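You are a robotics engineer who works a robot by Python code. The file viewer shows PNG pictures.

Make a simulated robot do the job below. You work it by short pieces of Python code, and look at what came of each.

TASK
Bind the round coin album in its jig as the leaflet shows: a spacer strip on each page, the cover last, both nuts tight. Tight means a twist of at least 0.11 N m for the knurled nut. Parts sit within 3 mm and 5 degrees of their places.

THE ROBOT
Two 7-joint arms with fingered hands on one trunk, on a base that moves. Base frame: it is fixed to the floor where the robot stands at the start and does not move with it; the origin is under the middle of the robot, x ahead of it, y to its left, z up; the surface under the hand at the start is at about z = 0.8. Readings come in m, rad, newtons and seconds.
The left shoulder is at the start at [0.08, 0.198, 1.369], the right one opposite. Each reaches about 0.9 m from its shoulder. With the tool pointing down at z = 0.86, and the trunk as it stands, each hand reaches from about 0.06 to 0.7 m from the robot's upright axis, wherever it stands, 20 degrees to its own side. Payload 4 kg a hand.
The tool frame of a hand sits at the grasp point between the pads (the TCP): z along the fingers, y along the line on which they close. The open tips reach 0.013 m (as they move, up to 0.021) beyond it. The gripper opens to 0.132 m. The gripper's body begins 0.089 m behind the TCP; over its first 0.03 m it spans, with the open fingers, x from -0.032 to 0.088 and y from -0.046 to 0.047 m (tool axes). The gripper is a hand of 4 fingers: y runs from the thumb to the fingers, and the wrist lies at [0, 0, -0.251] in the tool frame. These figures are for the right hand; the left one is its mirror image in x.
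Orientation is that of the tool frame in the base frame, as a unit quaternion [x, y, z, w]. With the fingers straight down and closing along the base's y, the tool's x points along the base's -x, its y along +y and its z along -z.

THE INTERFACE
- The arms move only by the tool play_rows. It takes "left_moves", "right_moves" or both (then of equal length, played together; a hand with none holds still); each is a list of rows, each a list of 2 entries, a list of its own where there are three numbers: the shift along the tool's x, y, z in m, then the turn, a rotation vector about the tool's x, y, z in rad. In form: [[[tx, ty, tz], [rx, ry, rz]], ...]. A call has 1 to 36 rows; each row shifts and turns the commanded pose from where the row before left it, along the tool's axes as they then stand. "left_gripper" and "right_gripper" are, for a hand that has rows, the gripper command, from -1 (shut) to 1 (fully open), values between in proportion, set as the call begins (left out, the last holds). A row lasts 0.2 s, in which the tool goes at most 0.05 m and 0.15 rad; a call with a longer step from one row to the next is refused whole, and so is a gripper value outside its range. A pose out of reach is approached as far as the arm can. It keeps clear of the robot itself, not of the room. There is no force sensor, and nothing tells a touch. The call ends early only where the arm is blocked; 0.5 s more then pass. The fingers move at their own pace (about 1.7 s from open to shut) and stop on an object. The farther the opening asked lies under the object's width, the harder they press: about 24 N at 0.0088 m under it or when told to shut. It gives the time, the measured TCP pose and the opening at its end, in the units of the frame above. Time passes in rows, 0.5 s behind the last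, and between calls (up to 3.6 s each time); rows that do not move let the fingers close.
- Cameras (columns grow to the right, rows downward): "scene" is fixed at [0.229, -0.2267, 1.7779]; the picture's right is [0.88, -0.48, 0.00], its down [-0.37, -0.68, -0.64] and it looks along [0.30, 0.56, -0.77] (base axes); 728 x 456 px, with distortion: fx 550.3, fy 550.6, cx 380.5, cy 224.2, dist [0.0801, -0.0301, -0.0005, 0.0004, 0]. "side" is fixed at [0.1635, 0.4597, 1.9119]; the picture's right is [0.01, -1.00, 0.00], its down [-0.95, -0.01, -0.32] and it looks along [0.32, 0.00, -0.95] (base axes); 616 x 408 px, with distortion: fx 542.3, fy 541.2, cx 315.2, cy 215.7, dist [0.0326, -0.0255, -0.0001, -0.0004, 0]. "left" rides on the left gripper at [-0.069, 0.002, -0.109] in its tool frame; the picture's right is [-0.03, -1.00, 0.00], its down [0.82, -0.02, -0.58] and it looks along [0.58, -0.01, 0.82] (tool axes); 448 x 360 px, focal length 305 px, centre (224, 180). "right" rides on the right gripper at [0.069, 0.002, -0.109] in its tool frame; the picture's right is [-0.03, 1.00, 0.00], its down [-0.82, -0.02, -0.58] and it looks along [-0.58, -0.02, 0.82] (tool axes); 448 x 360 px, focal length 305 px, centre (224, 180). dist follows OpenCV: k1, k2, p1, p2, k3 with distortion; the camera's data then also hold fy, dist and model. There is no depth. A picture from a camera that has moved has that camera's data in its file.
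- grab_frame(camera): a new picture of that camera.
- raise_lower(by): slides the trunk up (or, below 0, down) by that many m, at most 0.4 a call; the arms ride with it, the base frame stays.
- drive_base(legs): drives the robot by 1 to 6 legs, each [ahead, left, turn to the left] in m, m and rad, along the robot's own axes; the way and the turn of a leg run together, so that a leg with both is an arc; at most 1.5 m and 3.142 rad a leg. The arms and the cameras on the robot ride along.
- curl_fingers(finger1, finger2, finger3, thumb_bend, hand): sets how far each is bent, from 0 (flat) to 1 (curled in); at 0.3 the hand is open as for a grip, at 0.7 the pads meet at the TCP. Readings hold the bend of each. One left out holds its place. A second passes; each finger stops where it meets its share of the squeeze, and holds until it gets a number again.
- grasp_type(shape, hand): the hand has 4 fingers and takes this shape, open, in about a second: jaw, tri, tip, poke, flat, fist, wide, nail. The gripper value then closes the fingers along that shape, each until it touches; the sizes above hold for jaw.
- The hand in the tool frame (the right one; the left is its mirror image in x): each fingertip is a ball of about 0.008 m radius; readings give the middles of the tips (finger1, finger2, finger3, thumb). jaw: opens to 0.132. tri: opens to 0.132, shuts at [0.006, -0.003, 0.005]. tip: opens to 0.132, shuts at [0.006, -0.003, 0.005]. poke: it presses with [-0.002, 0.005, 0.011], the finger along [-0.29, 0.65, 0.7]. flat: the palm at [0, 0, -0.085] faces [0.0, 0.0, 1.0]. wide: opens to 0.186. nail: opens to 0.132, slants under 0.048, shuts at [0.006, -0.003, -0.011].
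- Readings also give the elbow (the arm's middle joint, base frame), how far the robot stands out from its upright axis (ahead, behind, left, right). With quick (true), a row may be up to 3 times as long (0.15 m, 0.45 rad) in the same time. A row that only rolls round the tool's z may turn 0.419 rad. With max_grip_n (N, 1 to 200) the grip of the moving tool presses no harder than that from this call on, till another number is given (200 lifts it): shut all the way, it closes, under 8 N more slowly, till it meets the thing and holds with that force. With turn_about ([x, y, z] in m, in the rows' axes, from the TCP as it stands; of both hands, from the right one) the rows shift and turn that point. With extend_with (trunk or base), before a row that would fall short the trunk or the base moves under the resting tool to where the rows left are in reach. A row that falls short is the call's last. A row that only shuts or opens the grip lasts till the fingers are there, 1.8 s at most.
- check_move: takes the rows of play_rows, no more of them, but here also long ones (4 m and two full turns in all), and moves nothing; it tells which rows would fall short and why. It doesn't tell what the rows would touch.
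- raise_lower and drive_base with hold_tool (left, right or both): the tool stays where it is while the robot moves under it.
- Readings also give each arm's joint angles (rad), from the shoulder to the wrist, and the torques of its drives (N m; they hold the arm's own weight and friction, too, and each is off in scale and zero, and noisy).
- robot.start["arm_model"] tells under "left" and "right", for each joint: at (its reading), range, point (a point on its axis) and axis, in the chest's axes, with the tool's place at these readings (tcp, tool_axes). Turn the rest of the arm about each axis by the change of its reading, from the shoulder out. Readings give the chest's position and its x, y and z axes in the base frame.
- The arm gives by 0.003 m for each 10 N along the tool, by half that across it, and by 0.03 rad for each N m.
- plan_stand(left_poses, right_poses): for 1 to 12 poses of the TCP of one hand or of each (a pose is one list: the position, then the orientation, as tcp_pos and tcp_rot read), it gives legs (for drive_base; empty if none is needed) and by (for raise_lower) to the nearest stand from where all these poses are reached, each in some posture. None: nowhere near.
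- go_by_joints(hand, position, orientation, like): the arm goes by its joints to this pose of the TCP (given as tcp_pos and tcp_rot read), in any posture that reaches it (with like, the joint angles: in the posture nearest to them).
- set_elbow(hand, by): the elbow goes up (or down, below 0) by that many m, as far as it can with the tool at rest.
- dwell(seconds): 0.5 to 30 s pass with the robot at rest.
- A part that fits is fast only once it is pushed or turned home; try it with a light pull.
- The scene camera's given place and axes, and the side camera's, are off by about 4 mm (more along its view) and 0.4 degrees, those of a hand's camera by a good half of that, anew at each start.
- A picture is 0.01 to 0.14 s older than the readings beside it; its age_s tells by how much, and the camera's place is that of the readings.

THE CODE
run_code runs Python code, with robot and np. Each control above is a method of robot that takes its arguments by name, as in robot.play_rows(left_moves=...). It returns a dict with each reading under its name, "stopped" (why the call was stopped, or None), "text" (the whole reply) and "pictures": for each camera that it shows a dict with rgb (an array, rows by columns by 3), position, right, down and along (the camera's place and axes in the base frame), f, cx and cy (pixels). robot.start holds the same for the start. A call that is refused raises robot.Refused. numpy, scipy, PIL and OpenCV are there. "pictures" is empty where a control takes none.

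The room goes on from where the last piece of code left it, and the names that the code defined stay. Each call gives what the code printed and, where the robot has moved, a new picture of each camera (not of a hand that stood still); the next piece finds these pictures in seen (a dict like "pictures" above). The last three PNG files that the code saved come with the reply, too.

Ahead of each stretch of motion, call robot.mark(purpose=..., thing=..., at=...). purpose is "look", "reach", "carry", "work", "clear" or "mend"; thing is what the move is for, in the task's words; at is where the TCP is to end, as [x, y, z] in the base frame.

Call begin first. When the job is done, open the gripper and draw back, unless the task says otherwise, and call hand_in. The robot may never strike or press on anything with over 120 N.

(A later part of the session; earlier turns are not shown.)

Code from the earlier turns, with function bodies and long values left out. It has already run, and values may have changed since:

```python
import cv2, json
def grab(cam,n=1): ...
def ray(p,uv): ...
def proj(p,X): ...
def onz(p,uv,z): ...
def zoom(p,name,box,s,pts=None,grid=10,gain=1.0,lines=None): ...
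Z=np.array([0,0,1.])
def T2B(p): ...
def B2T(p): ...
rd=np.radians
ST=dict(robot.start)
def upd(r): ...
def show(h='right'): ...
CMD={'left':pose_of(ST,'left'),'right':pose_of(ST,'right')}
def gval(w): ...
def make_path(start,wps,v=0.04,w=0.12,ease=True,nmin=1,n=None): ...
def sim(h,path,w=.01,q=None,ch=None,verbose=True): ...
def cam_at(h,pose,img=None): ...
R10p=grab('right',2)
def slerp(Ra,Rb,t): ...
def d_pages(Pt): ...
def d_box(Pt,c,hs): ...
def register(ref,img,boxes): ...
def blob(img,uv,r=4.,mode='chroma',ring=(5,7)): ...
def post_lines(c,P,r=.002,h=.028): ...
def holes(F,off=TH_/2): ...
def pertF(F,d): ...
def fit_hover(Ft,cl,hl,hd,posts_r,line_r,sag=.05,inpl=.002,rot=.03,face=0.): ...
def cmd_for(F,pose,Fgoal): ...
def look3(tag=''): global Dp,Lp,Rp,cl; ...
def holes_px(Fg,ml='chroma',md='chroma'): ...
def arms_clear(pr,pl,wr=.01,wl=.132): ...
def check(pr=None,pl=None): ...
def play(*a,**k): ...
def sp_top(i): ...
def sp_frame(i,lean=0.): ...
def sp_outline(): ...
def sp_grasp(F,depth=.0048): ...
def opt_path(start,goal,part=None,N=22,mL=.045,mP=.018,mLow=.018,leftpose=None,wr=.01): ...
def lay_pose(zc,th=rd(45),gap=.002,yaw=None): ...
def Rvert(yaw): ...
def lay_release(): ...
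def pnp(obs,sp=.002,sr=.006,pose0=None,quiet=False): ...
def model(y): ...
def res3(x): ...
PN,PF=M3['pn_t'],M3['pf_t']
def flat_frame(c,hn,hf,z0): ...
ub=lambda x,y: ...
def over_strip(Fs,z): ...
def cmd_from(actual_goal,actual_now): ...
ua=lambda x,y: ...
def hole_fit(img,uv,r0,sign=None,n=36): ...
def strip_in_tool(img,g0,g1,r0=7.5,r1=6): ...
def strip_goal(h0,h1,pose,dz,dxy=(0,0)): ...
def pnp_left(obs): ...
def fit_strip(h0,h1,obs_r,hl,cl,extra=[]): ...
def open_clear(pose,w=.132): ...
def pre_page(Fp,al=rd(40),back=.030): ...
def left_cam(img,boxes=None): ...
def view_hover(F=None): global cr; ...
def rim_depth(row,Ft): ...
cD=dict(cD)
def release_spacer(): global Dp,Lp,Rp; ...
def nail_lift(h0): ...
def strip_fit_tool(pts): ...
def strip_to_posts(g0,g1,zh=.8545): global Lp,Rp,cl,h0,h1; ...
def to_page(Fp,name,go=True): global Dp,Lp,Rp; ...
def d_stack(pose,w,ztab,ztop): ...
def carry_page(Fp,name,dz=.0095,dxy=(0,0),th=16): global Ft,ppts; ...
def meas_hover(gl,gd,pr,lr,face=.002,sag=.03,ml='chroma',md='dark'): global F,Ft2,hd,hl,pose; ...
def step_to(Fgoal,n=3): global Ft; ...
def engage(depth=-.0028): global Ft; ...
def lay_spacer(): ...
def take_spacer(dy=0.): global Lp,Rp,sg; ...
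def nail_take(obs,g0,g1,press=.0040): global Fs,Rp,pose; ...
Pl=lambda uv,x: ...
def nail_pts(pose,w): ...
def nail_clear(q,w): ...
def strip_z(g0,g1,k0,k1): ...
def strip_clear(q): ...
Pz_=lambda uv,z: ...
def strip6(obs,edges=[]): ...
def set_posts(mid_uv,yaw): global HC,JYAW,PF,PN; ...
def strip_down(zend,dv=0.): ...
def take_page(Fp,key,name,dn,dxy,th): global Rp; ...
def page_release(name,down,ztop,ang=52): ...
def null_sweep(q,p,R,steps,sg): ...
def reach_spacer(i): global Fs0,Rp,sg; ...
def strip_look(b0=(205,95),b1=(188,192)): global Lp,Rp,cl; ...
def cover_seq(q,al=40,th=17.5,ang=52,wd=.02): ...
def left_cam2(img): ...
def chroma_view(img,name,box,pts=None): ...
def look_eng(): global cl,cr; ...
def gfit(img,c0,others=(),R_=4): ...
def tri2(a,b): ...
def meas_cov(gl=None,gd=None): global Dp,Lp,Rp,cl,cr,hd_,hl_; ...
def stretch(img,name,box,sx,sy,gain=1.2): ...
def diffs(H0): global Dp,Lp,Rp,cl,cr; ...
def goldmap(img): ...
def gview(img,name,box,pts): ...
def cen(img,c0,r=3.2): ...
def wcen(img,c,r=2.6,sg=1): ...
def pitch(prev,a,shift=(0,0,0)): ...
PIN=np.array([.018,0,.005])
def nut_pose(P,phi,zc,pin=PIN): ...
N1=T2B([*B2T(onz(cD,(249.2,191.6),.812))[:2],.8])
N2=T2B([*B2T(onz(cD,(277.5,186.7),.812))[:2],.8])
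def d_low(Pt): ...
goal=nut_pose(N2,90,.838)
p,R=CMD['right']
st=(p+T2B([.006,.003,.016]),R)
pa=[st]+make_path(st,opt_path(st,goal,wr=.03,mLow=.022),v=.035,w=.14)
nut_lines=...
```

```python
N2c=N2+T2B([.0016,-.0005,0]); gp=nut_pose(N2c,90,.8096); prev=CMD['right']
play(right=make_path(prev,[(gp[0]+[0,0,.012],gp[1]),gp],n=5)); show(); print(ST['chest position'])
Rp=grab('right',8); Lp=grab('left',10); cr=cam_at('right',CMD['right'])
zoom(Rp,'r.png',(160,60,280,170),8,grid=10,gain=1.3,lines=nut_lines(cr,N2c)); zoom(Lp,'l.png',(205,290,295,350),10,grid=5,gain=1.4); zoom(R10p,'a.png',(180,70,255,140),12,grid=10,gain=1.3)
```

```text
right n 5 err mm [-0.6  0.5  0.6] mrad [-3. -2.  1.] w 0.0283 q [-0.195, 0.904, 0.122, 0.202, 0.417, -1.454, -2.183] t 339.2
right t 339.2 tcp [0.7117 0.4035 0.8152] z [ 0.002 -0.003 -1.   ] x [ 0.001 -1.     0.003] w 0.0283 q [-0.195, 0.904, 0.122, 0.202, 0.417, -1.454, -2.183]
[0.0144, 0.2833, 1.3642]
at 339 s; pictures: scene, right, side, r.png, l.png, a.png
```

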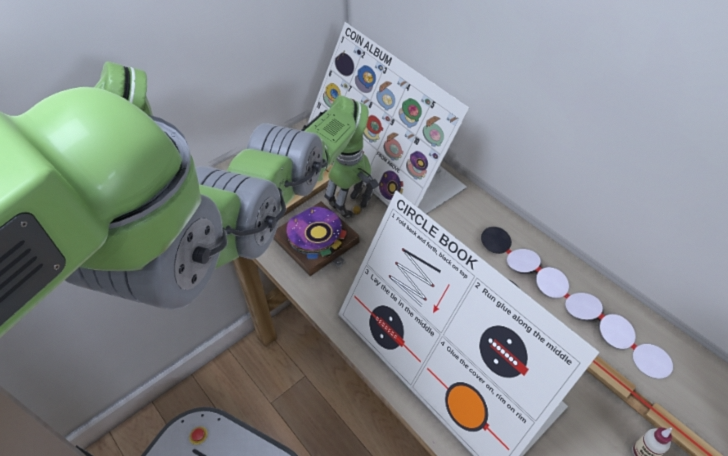

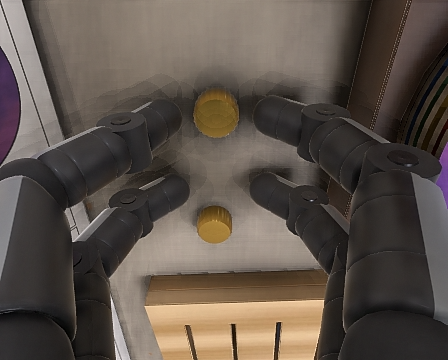

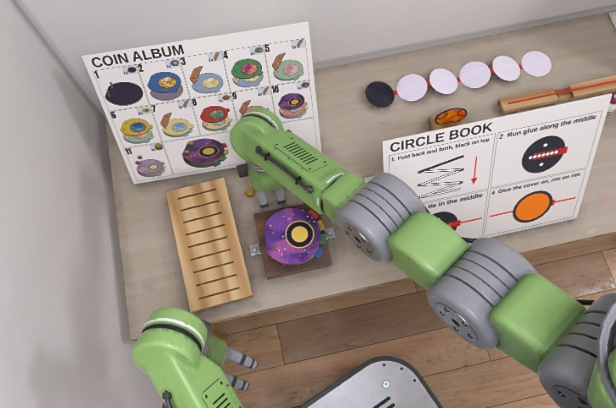

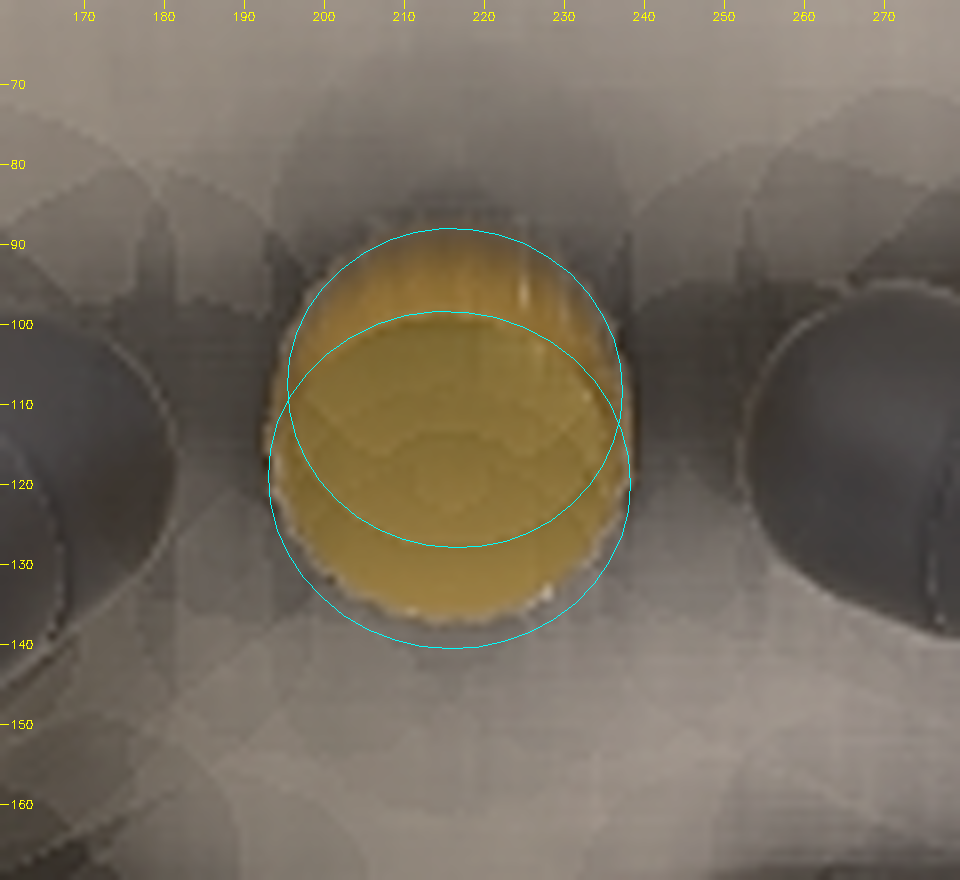

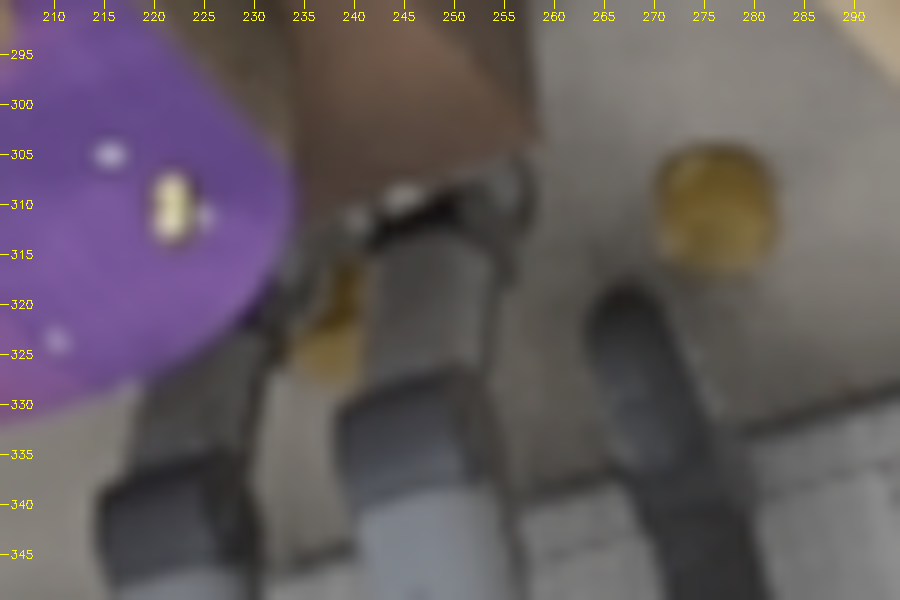

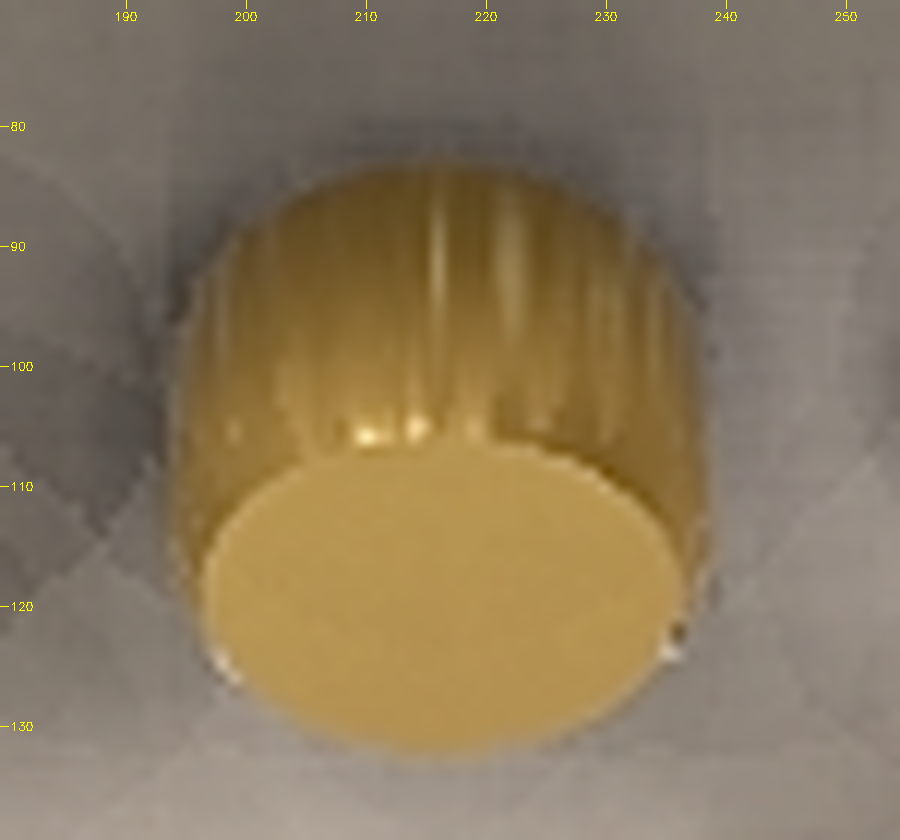

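```python
r=upd(robot.curl_fingers(finger1=.72,thumb_bend=.72,hand='right')); print(r['text'][:1500])
Rp=grab('right',8); zoom(Rp,'r.png',(160,60,280,170),8,grid=10,gain=1.3,lines=nut_lines(cr,N2c))
```

```text
time: 340.5
left_tcp_pos: [0.2236, 0.6445, 0.9582]
left_tcp_rot: [0.985, -0.175, -0.002, 0.0]
left_grip_width: 0.1321
left_shape: jaw
left_bend: [0.3, 0.3, 0.3, 0.3]
left_fingertips: [[-0.0185, 0.0743, 0.0058], [0.0183, 0.0739, 0.0044], [0.0181, -0.0744, 0.0056], [-0.0176, -0.0743, 0.006]]
left_joint angles: [-0.049, -0.96, 1.609, 1.216, 2.246, 2.375, -0.215]
left_joint torques: [-0.04, 4.34, 11.4, 6.28, -0.04, -0.06, -0.06]
left_elbow: [-0.0367, 0.4857, 1.1579]
right_tcp_pos: [0.5949, 0.5651, 0.8183]
right_tcp_rot: [0.788, -0.615, 0.003, 0.0]
right_grip_width: 0.0129
right_shape: fingers
right_bend: [0.57, 0.61, 0.62, 0.75]
right_fingertips: [[0.0179, 0.0276, 0.0092], [-0.0188, 0.0222, 0.004], [-0.0177, -0.0223, 0.0054], [0.0188, -0.0001, 0.0006]]
right_joint angles: [-0.195, 0.913, 0.119, 0.202, 0.417, -1.461, -2.182]
right_joint torques: [0.16, 20.07, 9.29, 4.88, 0.21, -0.23, 0.17]
right_elbow: [0.397, 0.3715, 1.2074]
trunk travel left (down, up): [-0.773, 0.067]
robot x, y, heading: [0.0096, 0.279, 0.588]
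stands out: [0.709, 0.275, 0.275, 0.277]
chest position: [0.014, 0.283, 1.3643]
chest axes: [[0.8326, 0.5539, -0.002], [-0.5539, 0.8326, -0.0004], [0.0014, 0.0014, 1.0]]
at 340 s; pictures: scene, right, side, r.png
```

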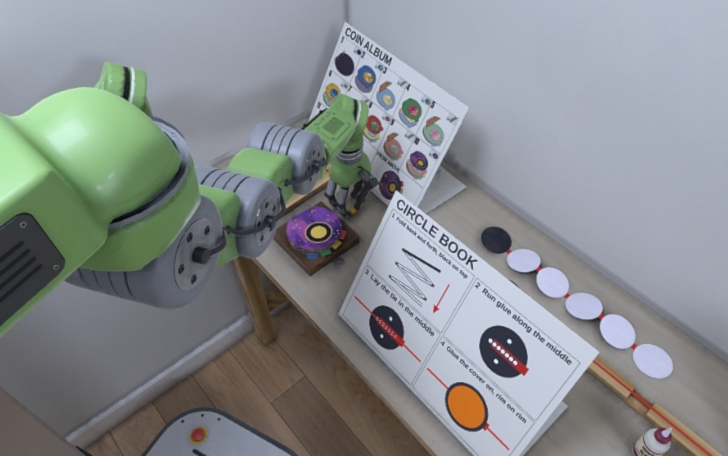

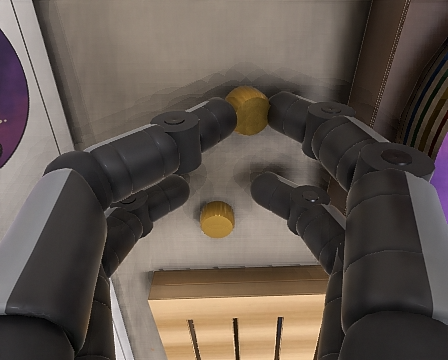

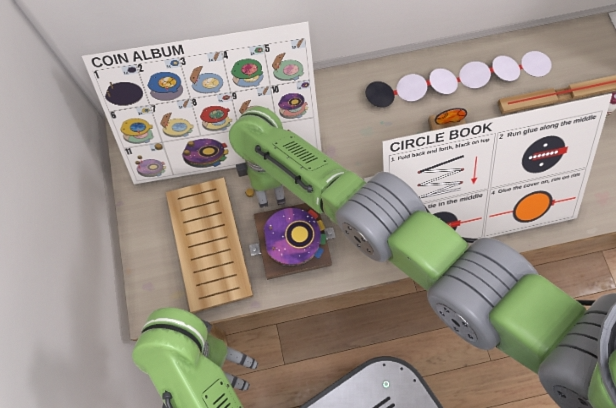

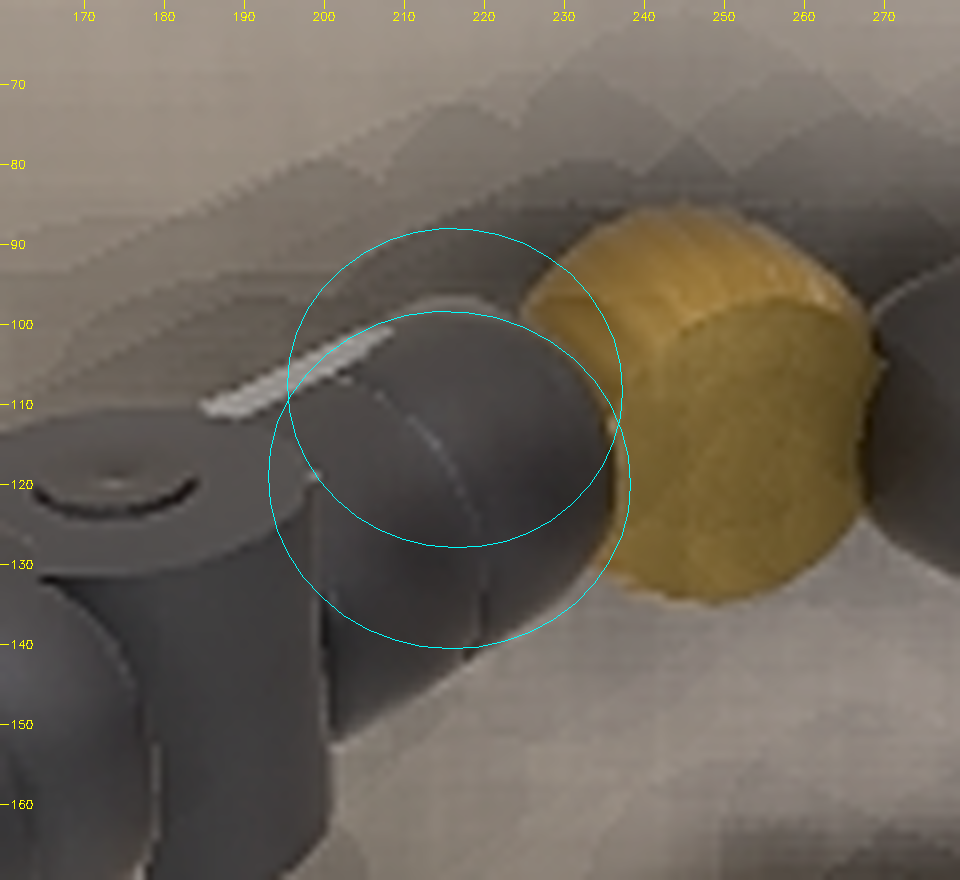

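```python
robot.mark(purpose='mend',thing='knurled nut',at=CMD['right'][0].tolist())
play(right=[CMD['right']]*3,rg=gval(.030),max_grip_n=6); show(); print(ST['right_shape'],ST['right_bend'],ST['right_fingertips'])
Rp=grab('right',8); zoom(Rp,'r.png',(160,60,290,170),8,grid=10,gain=1.3,lines=nut_lines(cr,N2c))
```

```text
right n 3 err mm [-0.5 -0.5 -0.7] mrad [-4. -1. -1.] w 0.032 q [-0.195, 0.902, 0.124, 0.202, 0.417, -1.457, -2.182] t 342.4
right t 342.4 tcp [0.7117 0.4025 0.8139] z [ 0.001 -0.004 -1.   ] x [-0.001 -1.     0.004] w 0.032 q [-0.195, 0.902, 0.124, 0.202, 0.417, -1.457, -2.182]
jaw [0.6, 0.6, 0.61, 0.6] [[0.0192, 0.0233, 0.0043], [-0.0183, 0.0239, 0.0049], [-0.0183, -0.0239, 0.0047], [0.0181, -0.0229, 0.0047]]
at 343 s; pictures: scene, right, side, r.png
```

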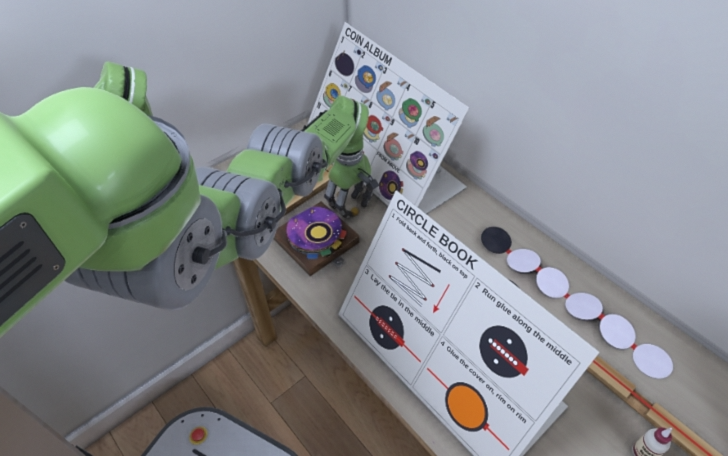

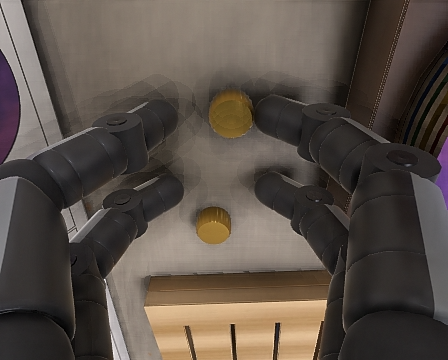

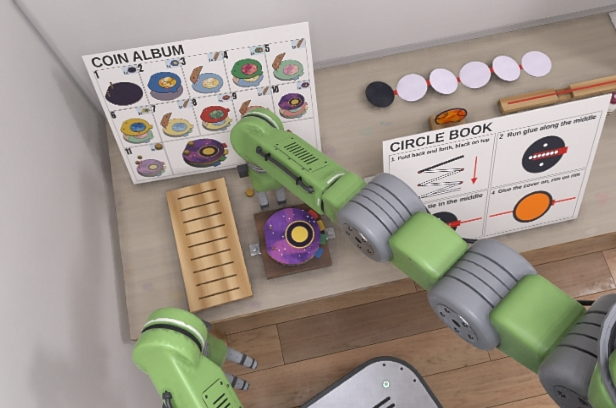

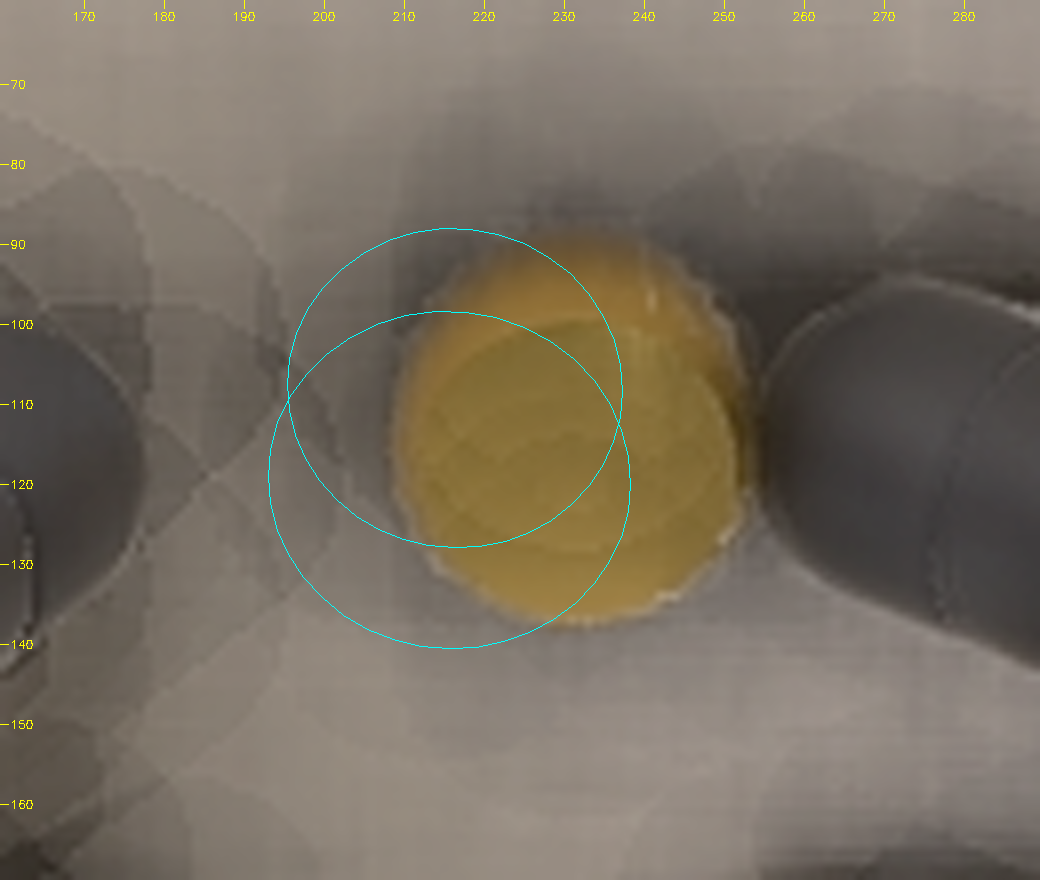

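```python
play(right=[CMD['right']]*4,rg=-1,max_grip_n=10); show(); print(ST['right_shape'],ST['right_bend'],ST['right_fingertips'],ST['right_joint torques'])
Rp=grab('right',8); zoom(Rp,'r.png',(160,60,290,170),8,grid=10,gain=1.3,lines=nut_lines(cr,N2c))
```

```text
right n 4 err mm [-0.2 -0.6 -1.1] mrad [-4. -1. -1.] w 0.0099 q [-0.195, 0.902, 0.124, 0.202, 0.417, -1.456, -2.182] t 344.6
right t 344.6 tcp [0.712  0.4024 0.8135] z [ 0.001 -0.004 -1.   ] x [-0.001 -1.     0.004] w 0.0099 q [-0.195, 0.902, 0.124, 0.202, 0.417, -1.456, -2.182]
jaw [0.67, 0.71, 0.71, 0.65] [[0.0178, 0.013, 0.0057], [-0.0179, 0.005, 0.0052], [-0.0186, -0.0048, 0.0038], [0.0178, -0.0148, 0.0043]] [0.82, 24.01, 12.86, 8.63, -0.16, -0.08, 0.07]
at 345 s; pictures: scene, right, side, r.png
```

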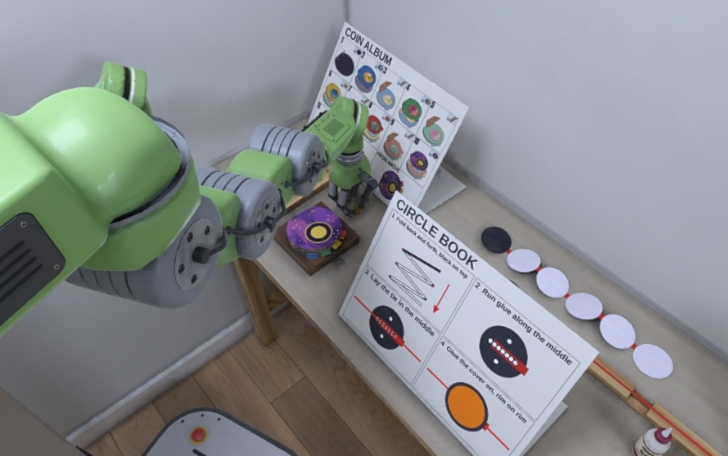

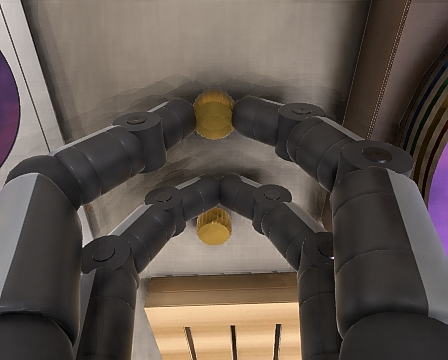

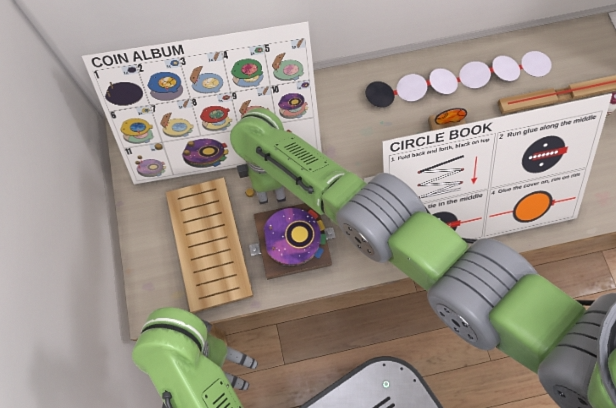

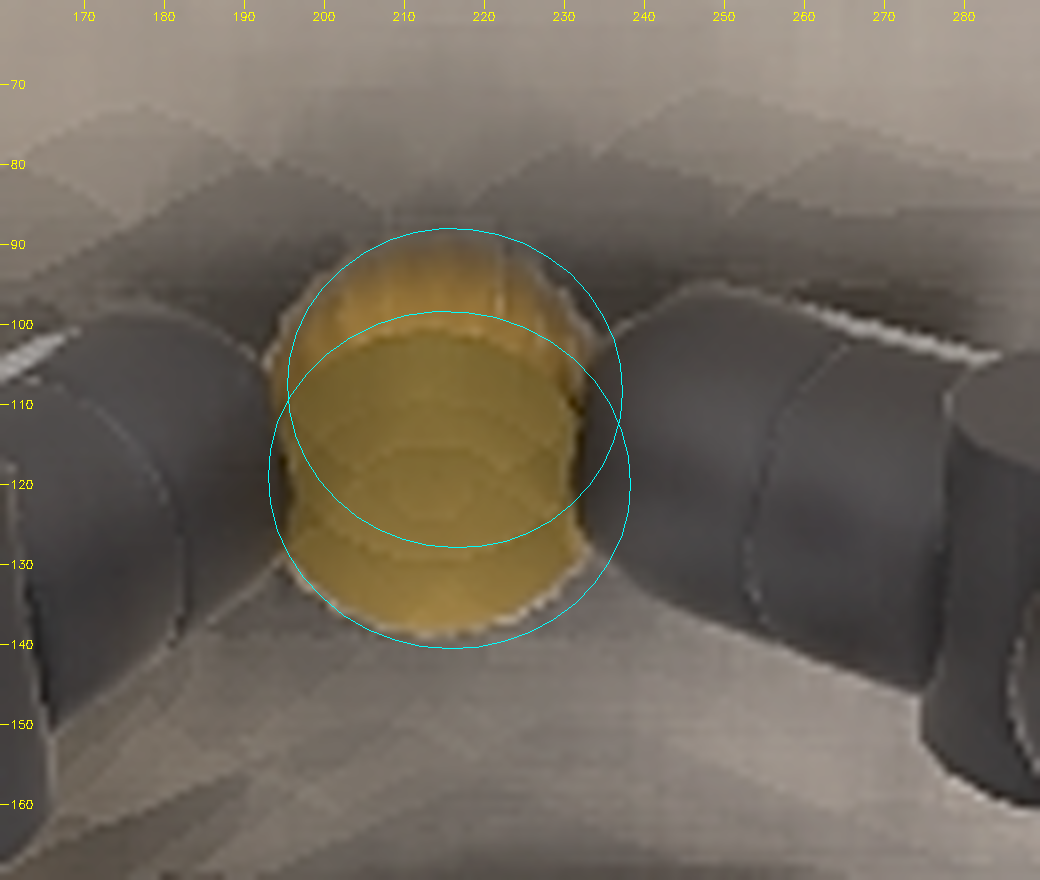

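```python
set_posts((.5890,.4217),-.081); Rnut0=Rp
NB=.0146  # nut's underside along the tool's z
PINn=np.array([.018,-.0009,.005])
def over(P,phi,zbase,pin=None):
    "tool pose with the nut's underside at height zbase over P"
    return nut_pose(P,phi,zbase+NB-.005,PINn if pin is None else pin)
prev=CMD['right']; mid=(N2c*.55+PF*.45)
wps=[(prev[0]+[0,0,.008],prev[1]),(prev[0]+[0,0,.035],prev[1]),over(N2c*.85+PF*.15,100,.868),over(mid,120,.886),over(PF,145,.8539+.036)]
pa=[wps[0]]+make_path(wps[0],wps[1:],v=.025,w=.13)
print(len(pa),[float(round(d_stack(q,.012,.843,.8475),3)) for q in pa]); print(arms_clear(pa,[CMD['left']],wr=.012))
if check(pa):
    robot.mark(purpose='carry',thing='knurled nut',at=over(PF,145,.851)[0].tolist())
    play(right=pa); show(); print(ST['right_fingertips'],ST['right_joint torques'])
    look3(); cl=left_cam2(Lp); cr=cam_at('right',CMD['right'])
    zoom(Rp,'r.png',(170,55,260,150),10,grid=10,gain=1.3,lines=post_lines(cr,PF,h=.007)+nut_lines(cr,PF+.036*Z,r=.0094)); zoom(Lp,'l.png',(180,270,270,360),10,grid=5,gain=1.4)
```

```text
11 [0.01, 0.015, 0.027, 0.035, 0.038, 0.039, 0.04, 0.042, 0.043, 0.044, 0.044]
right rows 11 ik err 0.0002 leaflet clr 0.110 q end [-0.37  0.09  1.22  0.28  0.63 -1.93 -2.77] qmin [-0.37  0.09  0.16  0.12  0.43 -1.93 -2.77] qmax [-0.2   0.89  1.22  0.28  0.63 -1.47 -2.16]
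arm to arm 0.164 left q [-0.03 -0.96  1.61  1.22  2.25  2.37 -0.22]
(np.float64(0.1636936702545509), np.float64(0.10989934396619935))
every row is in reach
right n 11 err mm [-0.2  0.4  1.1] mrad [-1.  3. -4.] w 0.0096 q [-0.363, 0.113, 0.948, 0.653, 0.731, -2.126, -2.662] t 347.9
right t 347.9 tcp [0.5954 0.4299 0.9056] z [-0.003 -0.001 -1.   ] x [ 0.817 -0.576 -0.002] w 0.0096 q [-0.363, 0.113, 0.948, 0.653, 0.731, -2.126, -2.662]
[[0.0178, 0.013, 0.0057], [-0.0179, 0.005, 0.0052], [-0.0186, -0.0048, 0.0038], [0.0178, -0.0148, 0.0043]] [-0.08, 18.48, 13.64, 10.0, -0.11, -0.1, 0.1]
left reg [[0.2, -0.23, 0.24], [-0.09, 0.04, 0.31], [-0.03, -0.21, 0.2], [4.06, -0.0, 1.21]]
reg2 [-0.   -0.12] 4
at 348 s; pictures: scene, right, side, r.png, l.png
```

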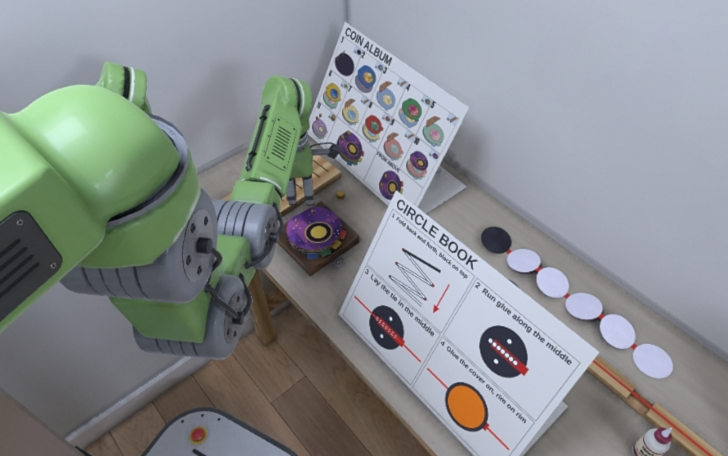

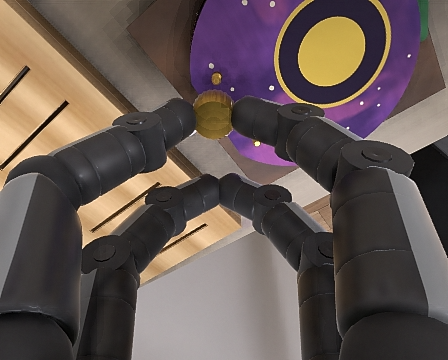

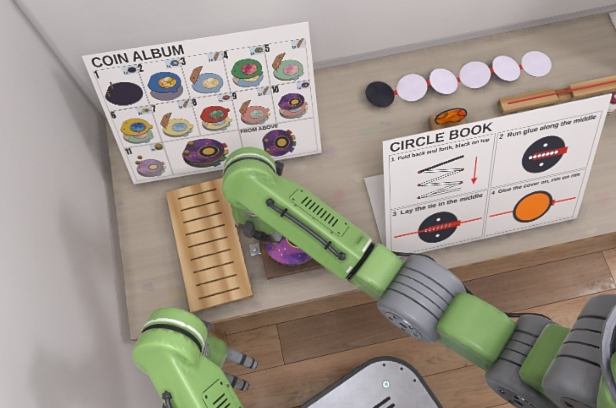

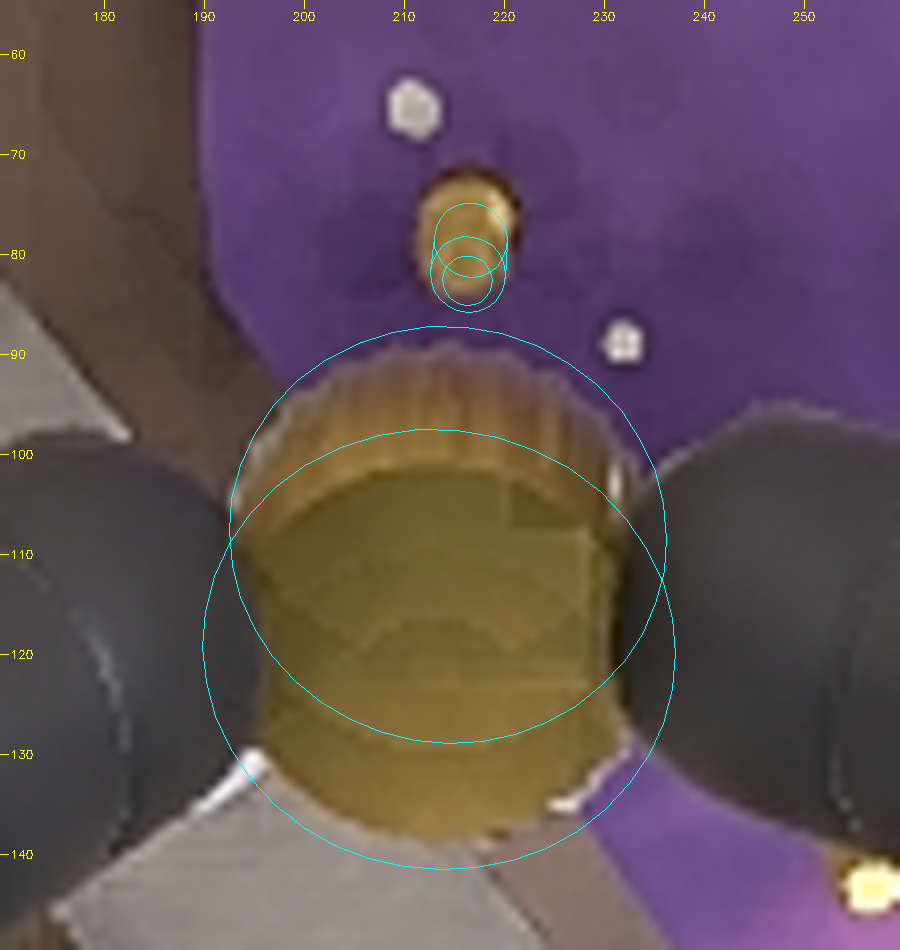

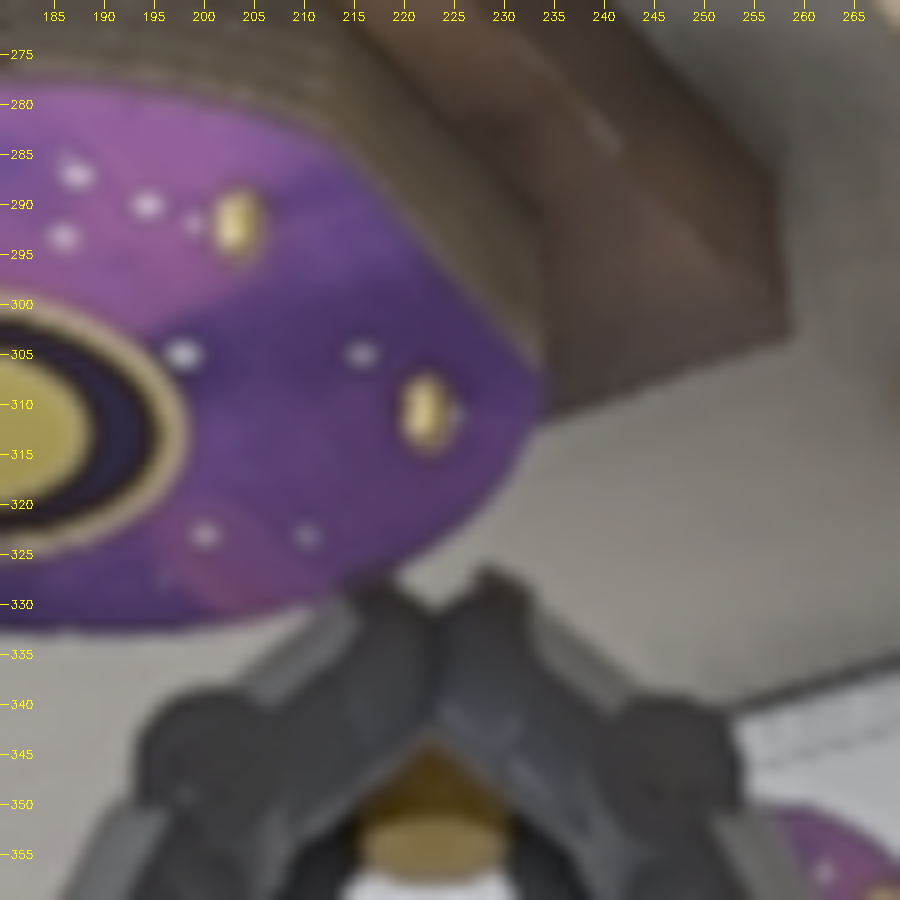

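```python
def stars(img,box=(150,0,448,200),thr=45):
    A=img['avg']; g=A[...,1]; bg=cv2.medianBlur(np.clip(g,0,255).astype(np.uint8),15).astype(float); ch_=cv2.medianBlur(np.clip((A[...,0]+A[...,2])/2-A[...,1]+100,0,255).astype(np.uint8),15).astype(float)-100
    m=((g-bg>thr)&(ch_>14)).astype(np.uint8); n,lab,st_,ce=cv2.connectedComponentsWithStats(m); out=[]
    for i in range(1,n):
        x,y,w,h,a=st_[i]
        if 6<=a<=90 and abs(w-h)<=3 and a>.55*w*h and y>0 and x>0 and x+w<447:
            sl=np.s_[max(y-1,0):y+h+1,max(x-1,0):x+w+1]; W=np.clip((g-bg)[sl],0,.7*(g-bg)[sl].max()); W=np.clip(W-10,0,None); yy,xx=np.mgrid[sl]; out.append([(W*xx).sum()/W.sum(),(W*yy).sum()/W.sum()])
    return np.array(out)
ZT=.847
poseA=(CMD['right'][0]+[0,0,.0006],CMD['right'][1]); cA=cam_at('right',poseA); SA=stars(Rp); MAP=np.array([onz(cA,s,ZT) for s in SA]); print(np.round(SA,1).tolist())
PFm=(onz(cA,(216.4,76.4),ZT)+onz(cA,(216.4,80.3),.8539))/2; print('post',np.round(B2T(PFm),4),np.round(B2T(onz(cA,(216.4,76.4),ZT)-onz(cA,(216.4,80.3),.8539))*1e3,2))
print('near post?',np.round(proj(cA,[PN,PN-.007*Z]),1))
zoom(Rp,'a.png',(170,0,448,200),4,grid=20,gain=1.3,pts=SA); RA=Rp
ctl=cam_at('right',(np.zeros(3),np.eye(3)))
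def on_z(c,uv,z): o,v=ray(c,uv); return o+v*(z-o[2])/v[2]
for zt in(.0016,.0026,.0036): print(zt,np.round((on_z(ctl,(213.3,101.3),zt)+on_z(ctl,(213.6,139.),zt))/2*1e3,2),'bottom edge',np.round(on_z(ctl,(214,89),zt+.012)*1e3,2))
```

```text
[[272.0, 3.5], [408.6, 55.3], [210.9, 65.4], [216.5, 76.2], [271.2, 87.5], [231.8, 88.7], [378.5, 88.0], [361.3, 102.7], [378.1, 104.7], [347.0, 128.3], [256.8, 143.5]]
post [0.6116 0.4193 0.8504] [ 0.09  0.13 -6.9 ]
near post? [[255.6 144.8]
 [254.7 139.3]]
0.0016 [18.27 -0.85  1.6 ] bottom edge [26.96 -0.64 13.6 ]
0.0026 [17.82 -0.9   2.6 ] bottom edge [26.62 -0.68 14.6 ]
0.0036 [17.37 -0.95  3.6 ] bottom edge [26.29 -0.72 15.6 ]
at 348 s; pictures: a.png
```

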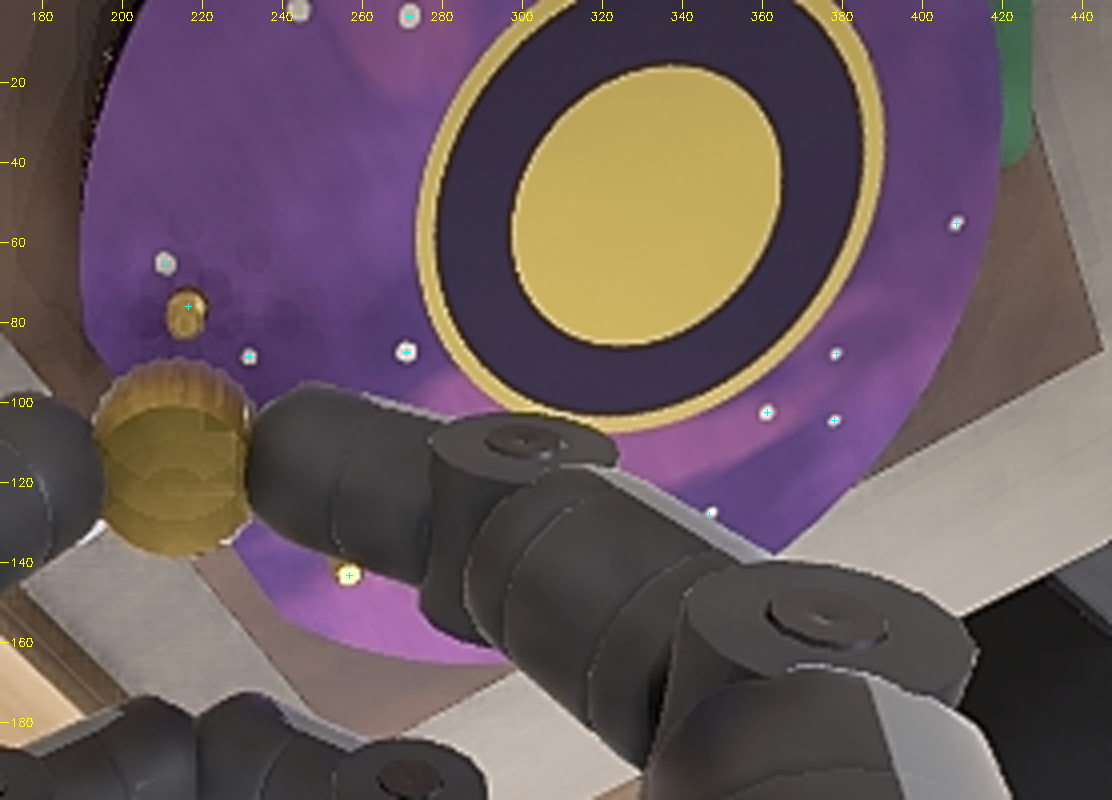

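```python
MAP=np.r_[np.delete(MAP,[3,10],0),[onz(cA,(244.2,1.6),ZT)]]
PNm=onz(cA,(256.8,143.5),.8539); print(np.round(B2T(PNm),4),np.linalg.norm((PNm-PFm)[:2]))
PINn=np.array([.0178,-.0009,.005])
def locate(img,pose0=None,tol=5,extra=()):
    pose0=pose0 or CMD['right']; S=stars(img); pr=proj(cam_at('right',pose0),MAP); obs=list(extra)
    for X,q in zip(MAP,pr):
        if len(S):
            d=np.linalg.norm(S-q,axis=1); i=d.argmin()
            if d[i]<tol: obs.append((X,S[i]))
    print(len(obs),'stars'); return pnp(obs,sp=.002,sr=.004,pose0=pose0)
def nut_err(ps,P):
    c=ps[0]+ps[1]@(PINn+[0,0,NB-.005]); e=B2T(c-P); print('nut - post mm',np.round(e[:2]*1e3,2),'underside z %.4f'%c[2]); return e
prev=CMD['right']; tg=over(PFm,145,.8539+.003)
play(right=make_path(prev,[(tg[0]+[0,0,.012],tg[1]),tg],n=4)); show()
Rp=grab('right',8); Lp=grab('left',12); ps=locate(Rp); e=nut_err(ps,PFm)
zoom(Rp,'r.png',(170,0,448,200),4,grid=20,gain=1.3,pts=proj(cam_at('right',ps),MAP)); zoom(Lp,'l.png',(180,270,270,360),10,grid=5,gain=1.6)
```

```text
[0.5675 0.4224 0.8539] 0.04428962559282302
right n 4 err mm [ 0.3 -0.9  0.5] mrad [-3.  3. -4.] w 0.0096 q [-0.36, 0.14, 0.85, 0.651, 0.67, -2.016, -2.724] t 349.1
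right t 349.1 tcp [0.5969 0.4279 0.872 ] z [-0.003 -0.003 -1.   ] x [ 0.817 -0.576 -0.001] w 0.0096 q [-0.36, 0.14, 0.85, 0.651, 0.67, -2.016, -2.724]
6 stars
pnp mm [ 0.2 -0.6 -0.1] mrad [ 1. -1. -0.] res px [-0.  -0.1  0.5  0.8 -0.1  0.  -0.2  0.1 -0.1 -0.  -0.1 -0.7]
nut - post mm [ 0.2  -0.55] underside z 0.8568
at 349 s; pictures: scene, right, side, r.png, l.png
```

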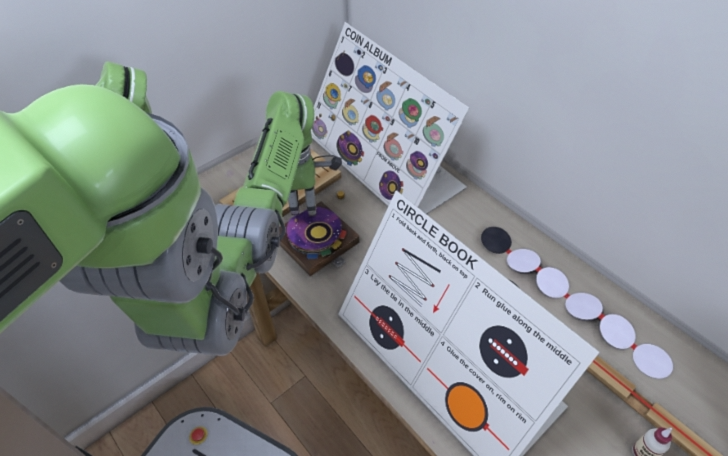

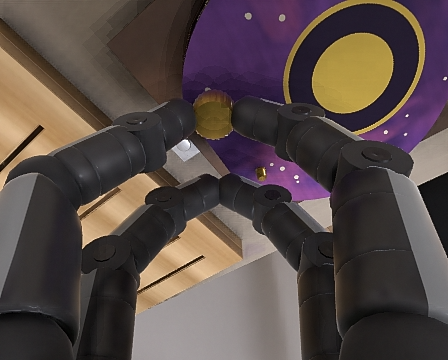

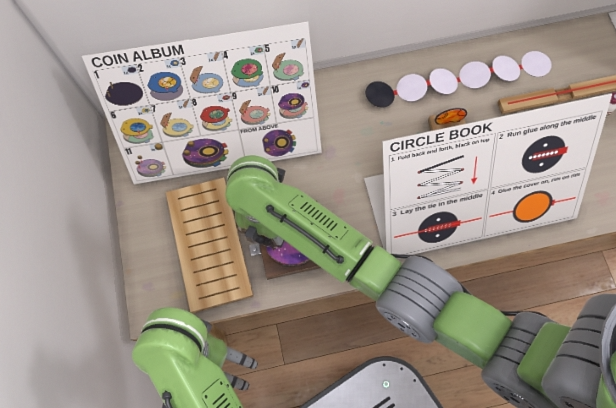

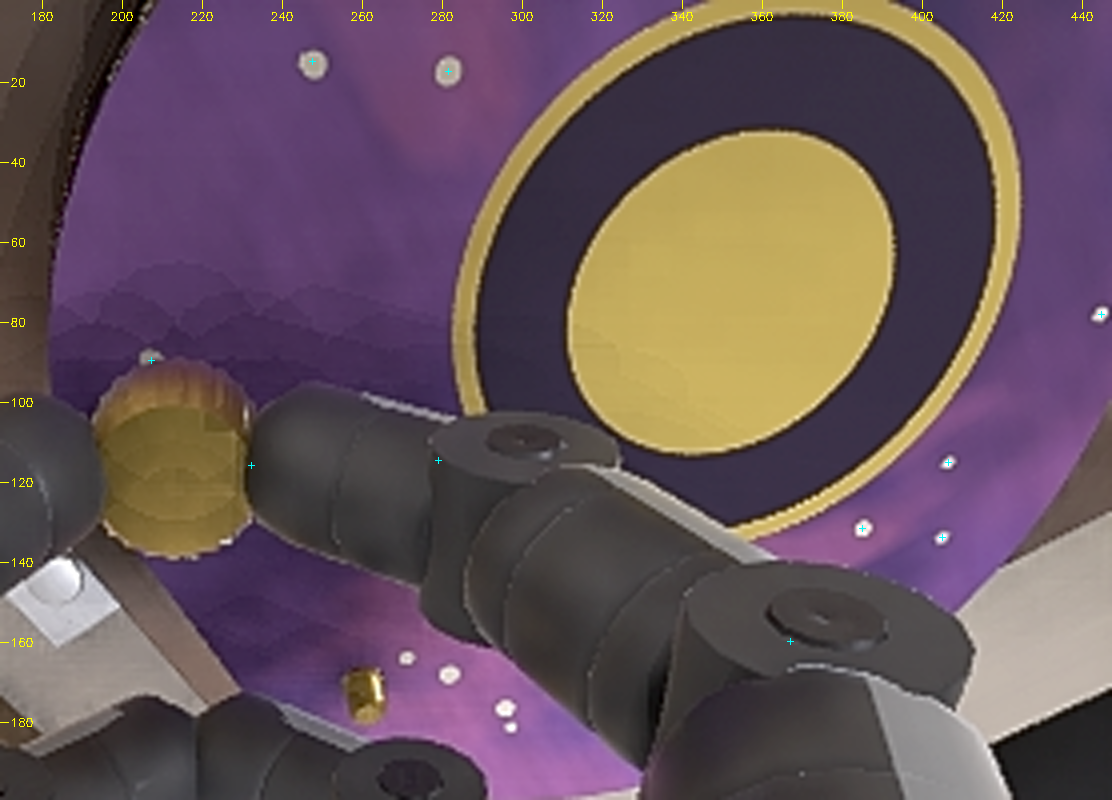

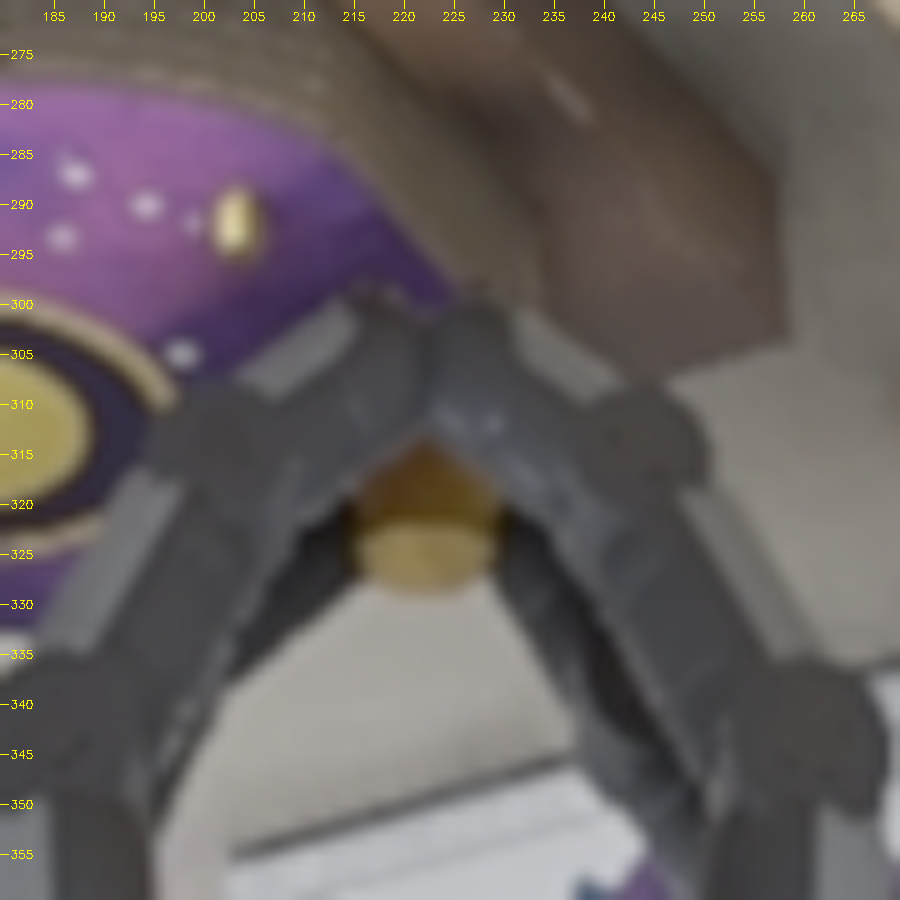

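```python
def add_stars(img,ps):
    global MAP
    c=cam_at('right',ps); pr=proj(c,MAP); new=[]
    for s in stars(img):
        X=onz(c,s,ZT)
        if np.linalg.norm(MAP-X,axis=1).min()>.0022 and min(np.linalg.norm((X-P)[:2]) for P in(PNm,PFm))>.0052 and np.linalg.norm(B2T(X)[:2]-[.585,.382])<.058: new.append(X)
    if new: MAP=np.r_[MAP,new]
    print('map',len(MAP))
MAP=MAP[:-1]; add_stars(Rp,ps)
prev=CMD['right']; d=T2B([-.0003,.0007,0])
play(right=[(prev[0]+d-[0,0,k],prev[1]) for k in(.001,.0024)])
Rp=grab('right',8); ps=locate(Rp); e=nut_err(ps,PFm)
```

```text
map 14
right n 2 err mm [-0.8  1.2 -1. ] mrad [-3.  3. -4.] w 0.0096 q [-0.361, 0.143, 0.843, 0.651, 0.665, -2.005, -2.728] t 350.0
10 stars
pnp mm [-0.1 -0.2 -0. ] mrad [ 1. -1.  0.] res px [-0.  -0.4  0.3  0.5 -0.  -0.  -0.2 -0.1  0.   0.   0.1 -0.1 -0.  -0.1 -0.   0.2  0.  -0.1 -0.1  0.1]
nut - post mm [-0.35  0.53] underside z 0.8545
at 350 s; pictures: scene, side
```

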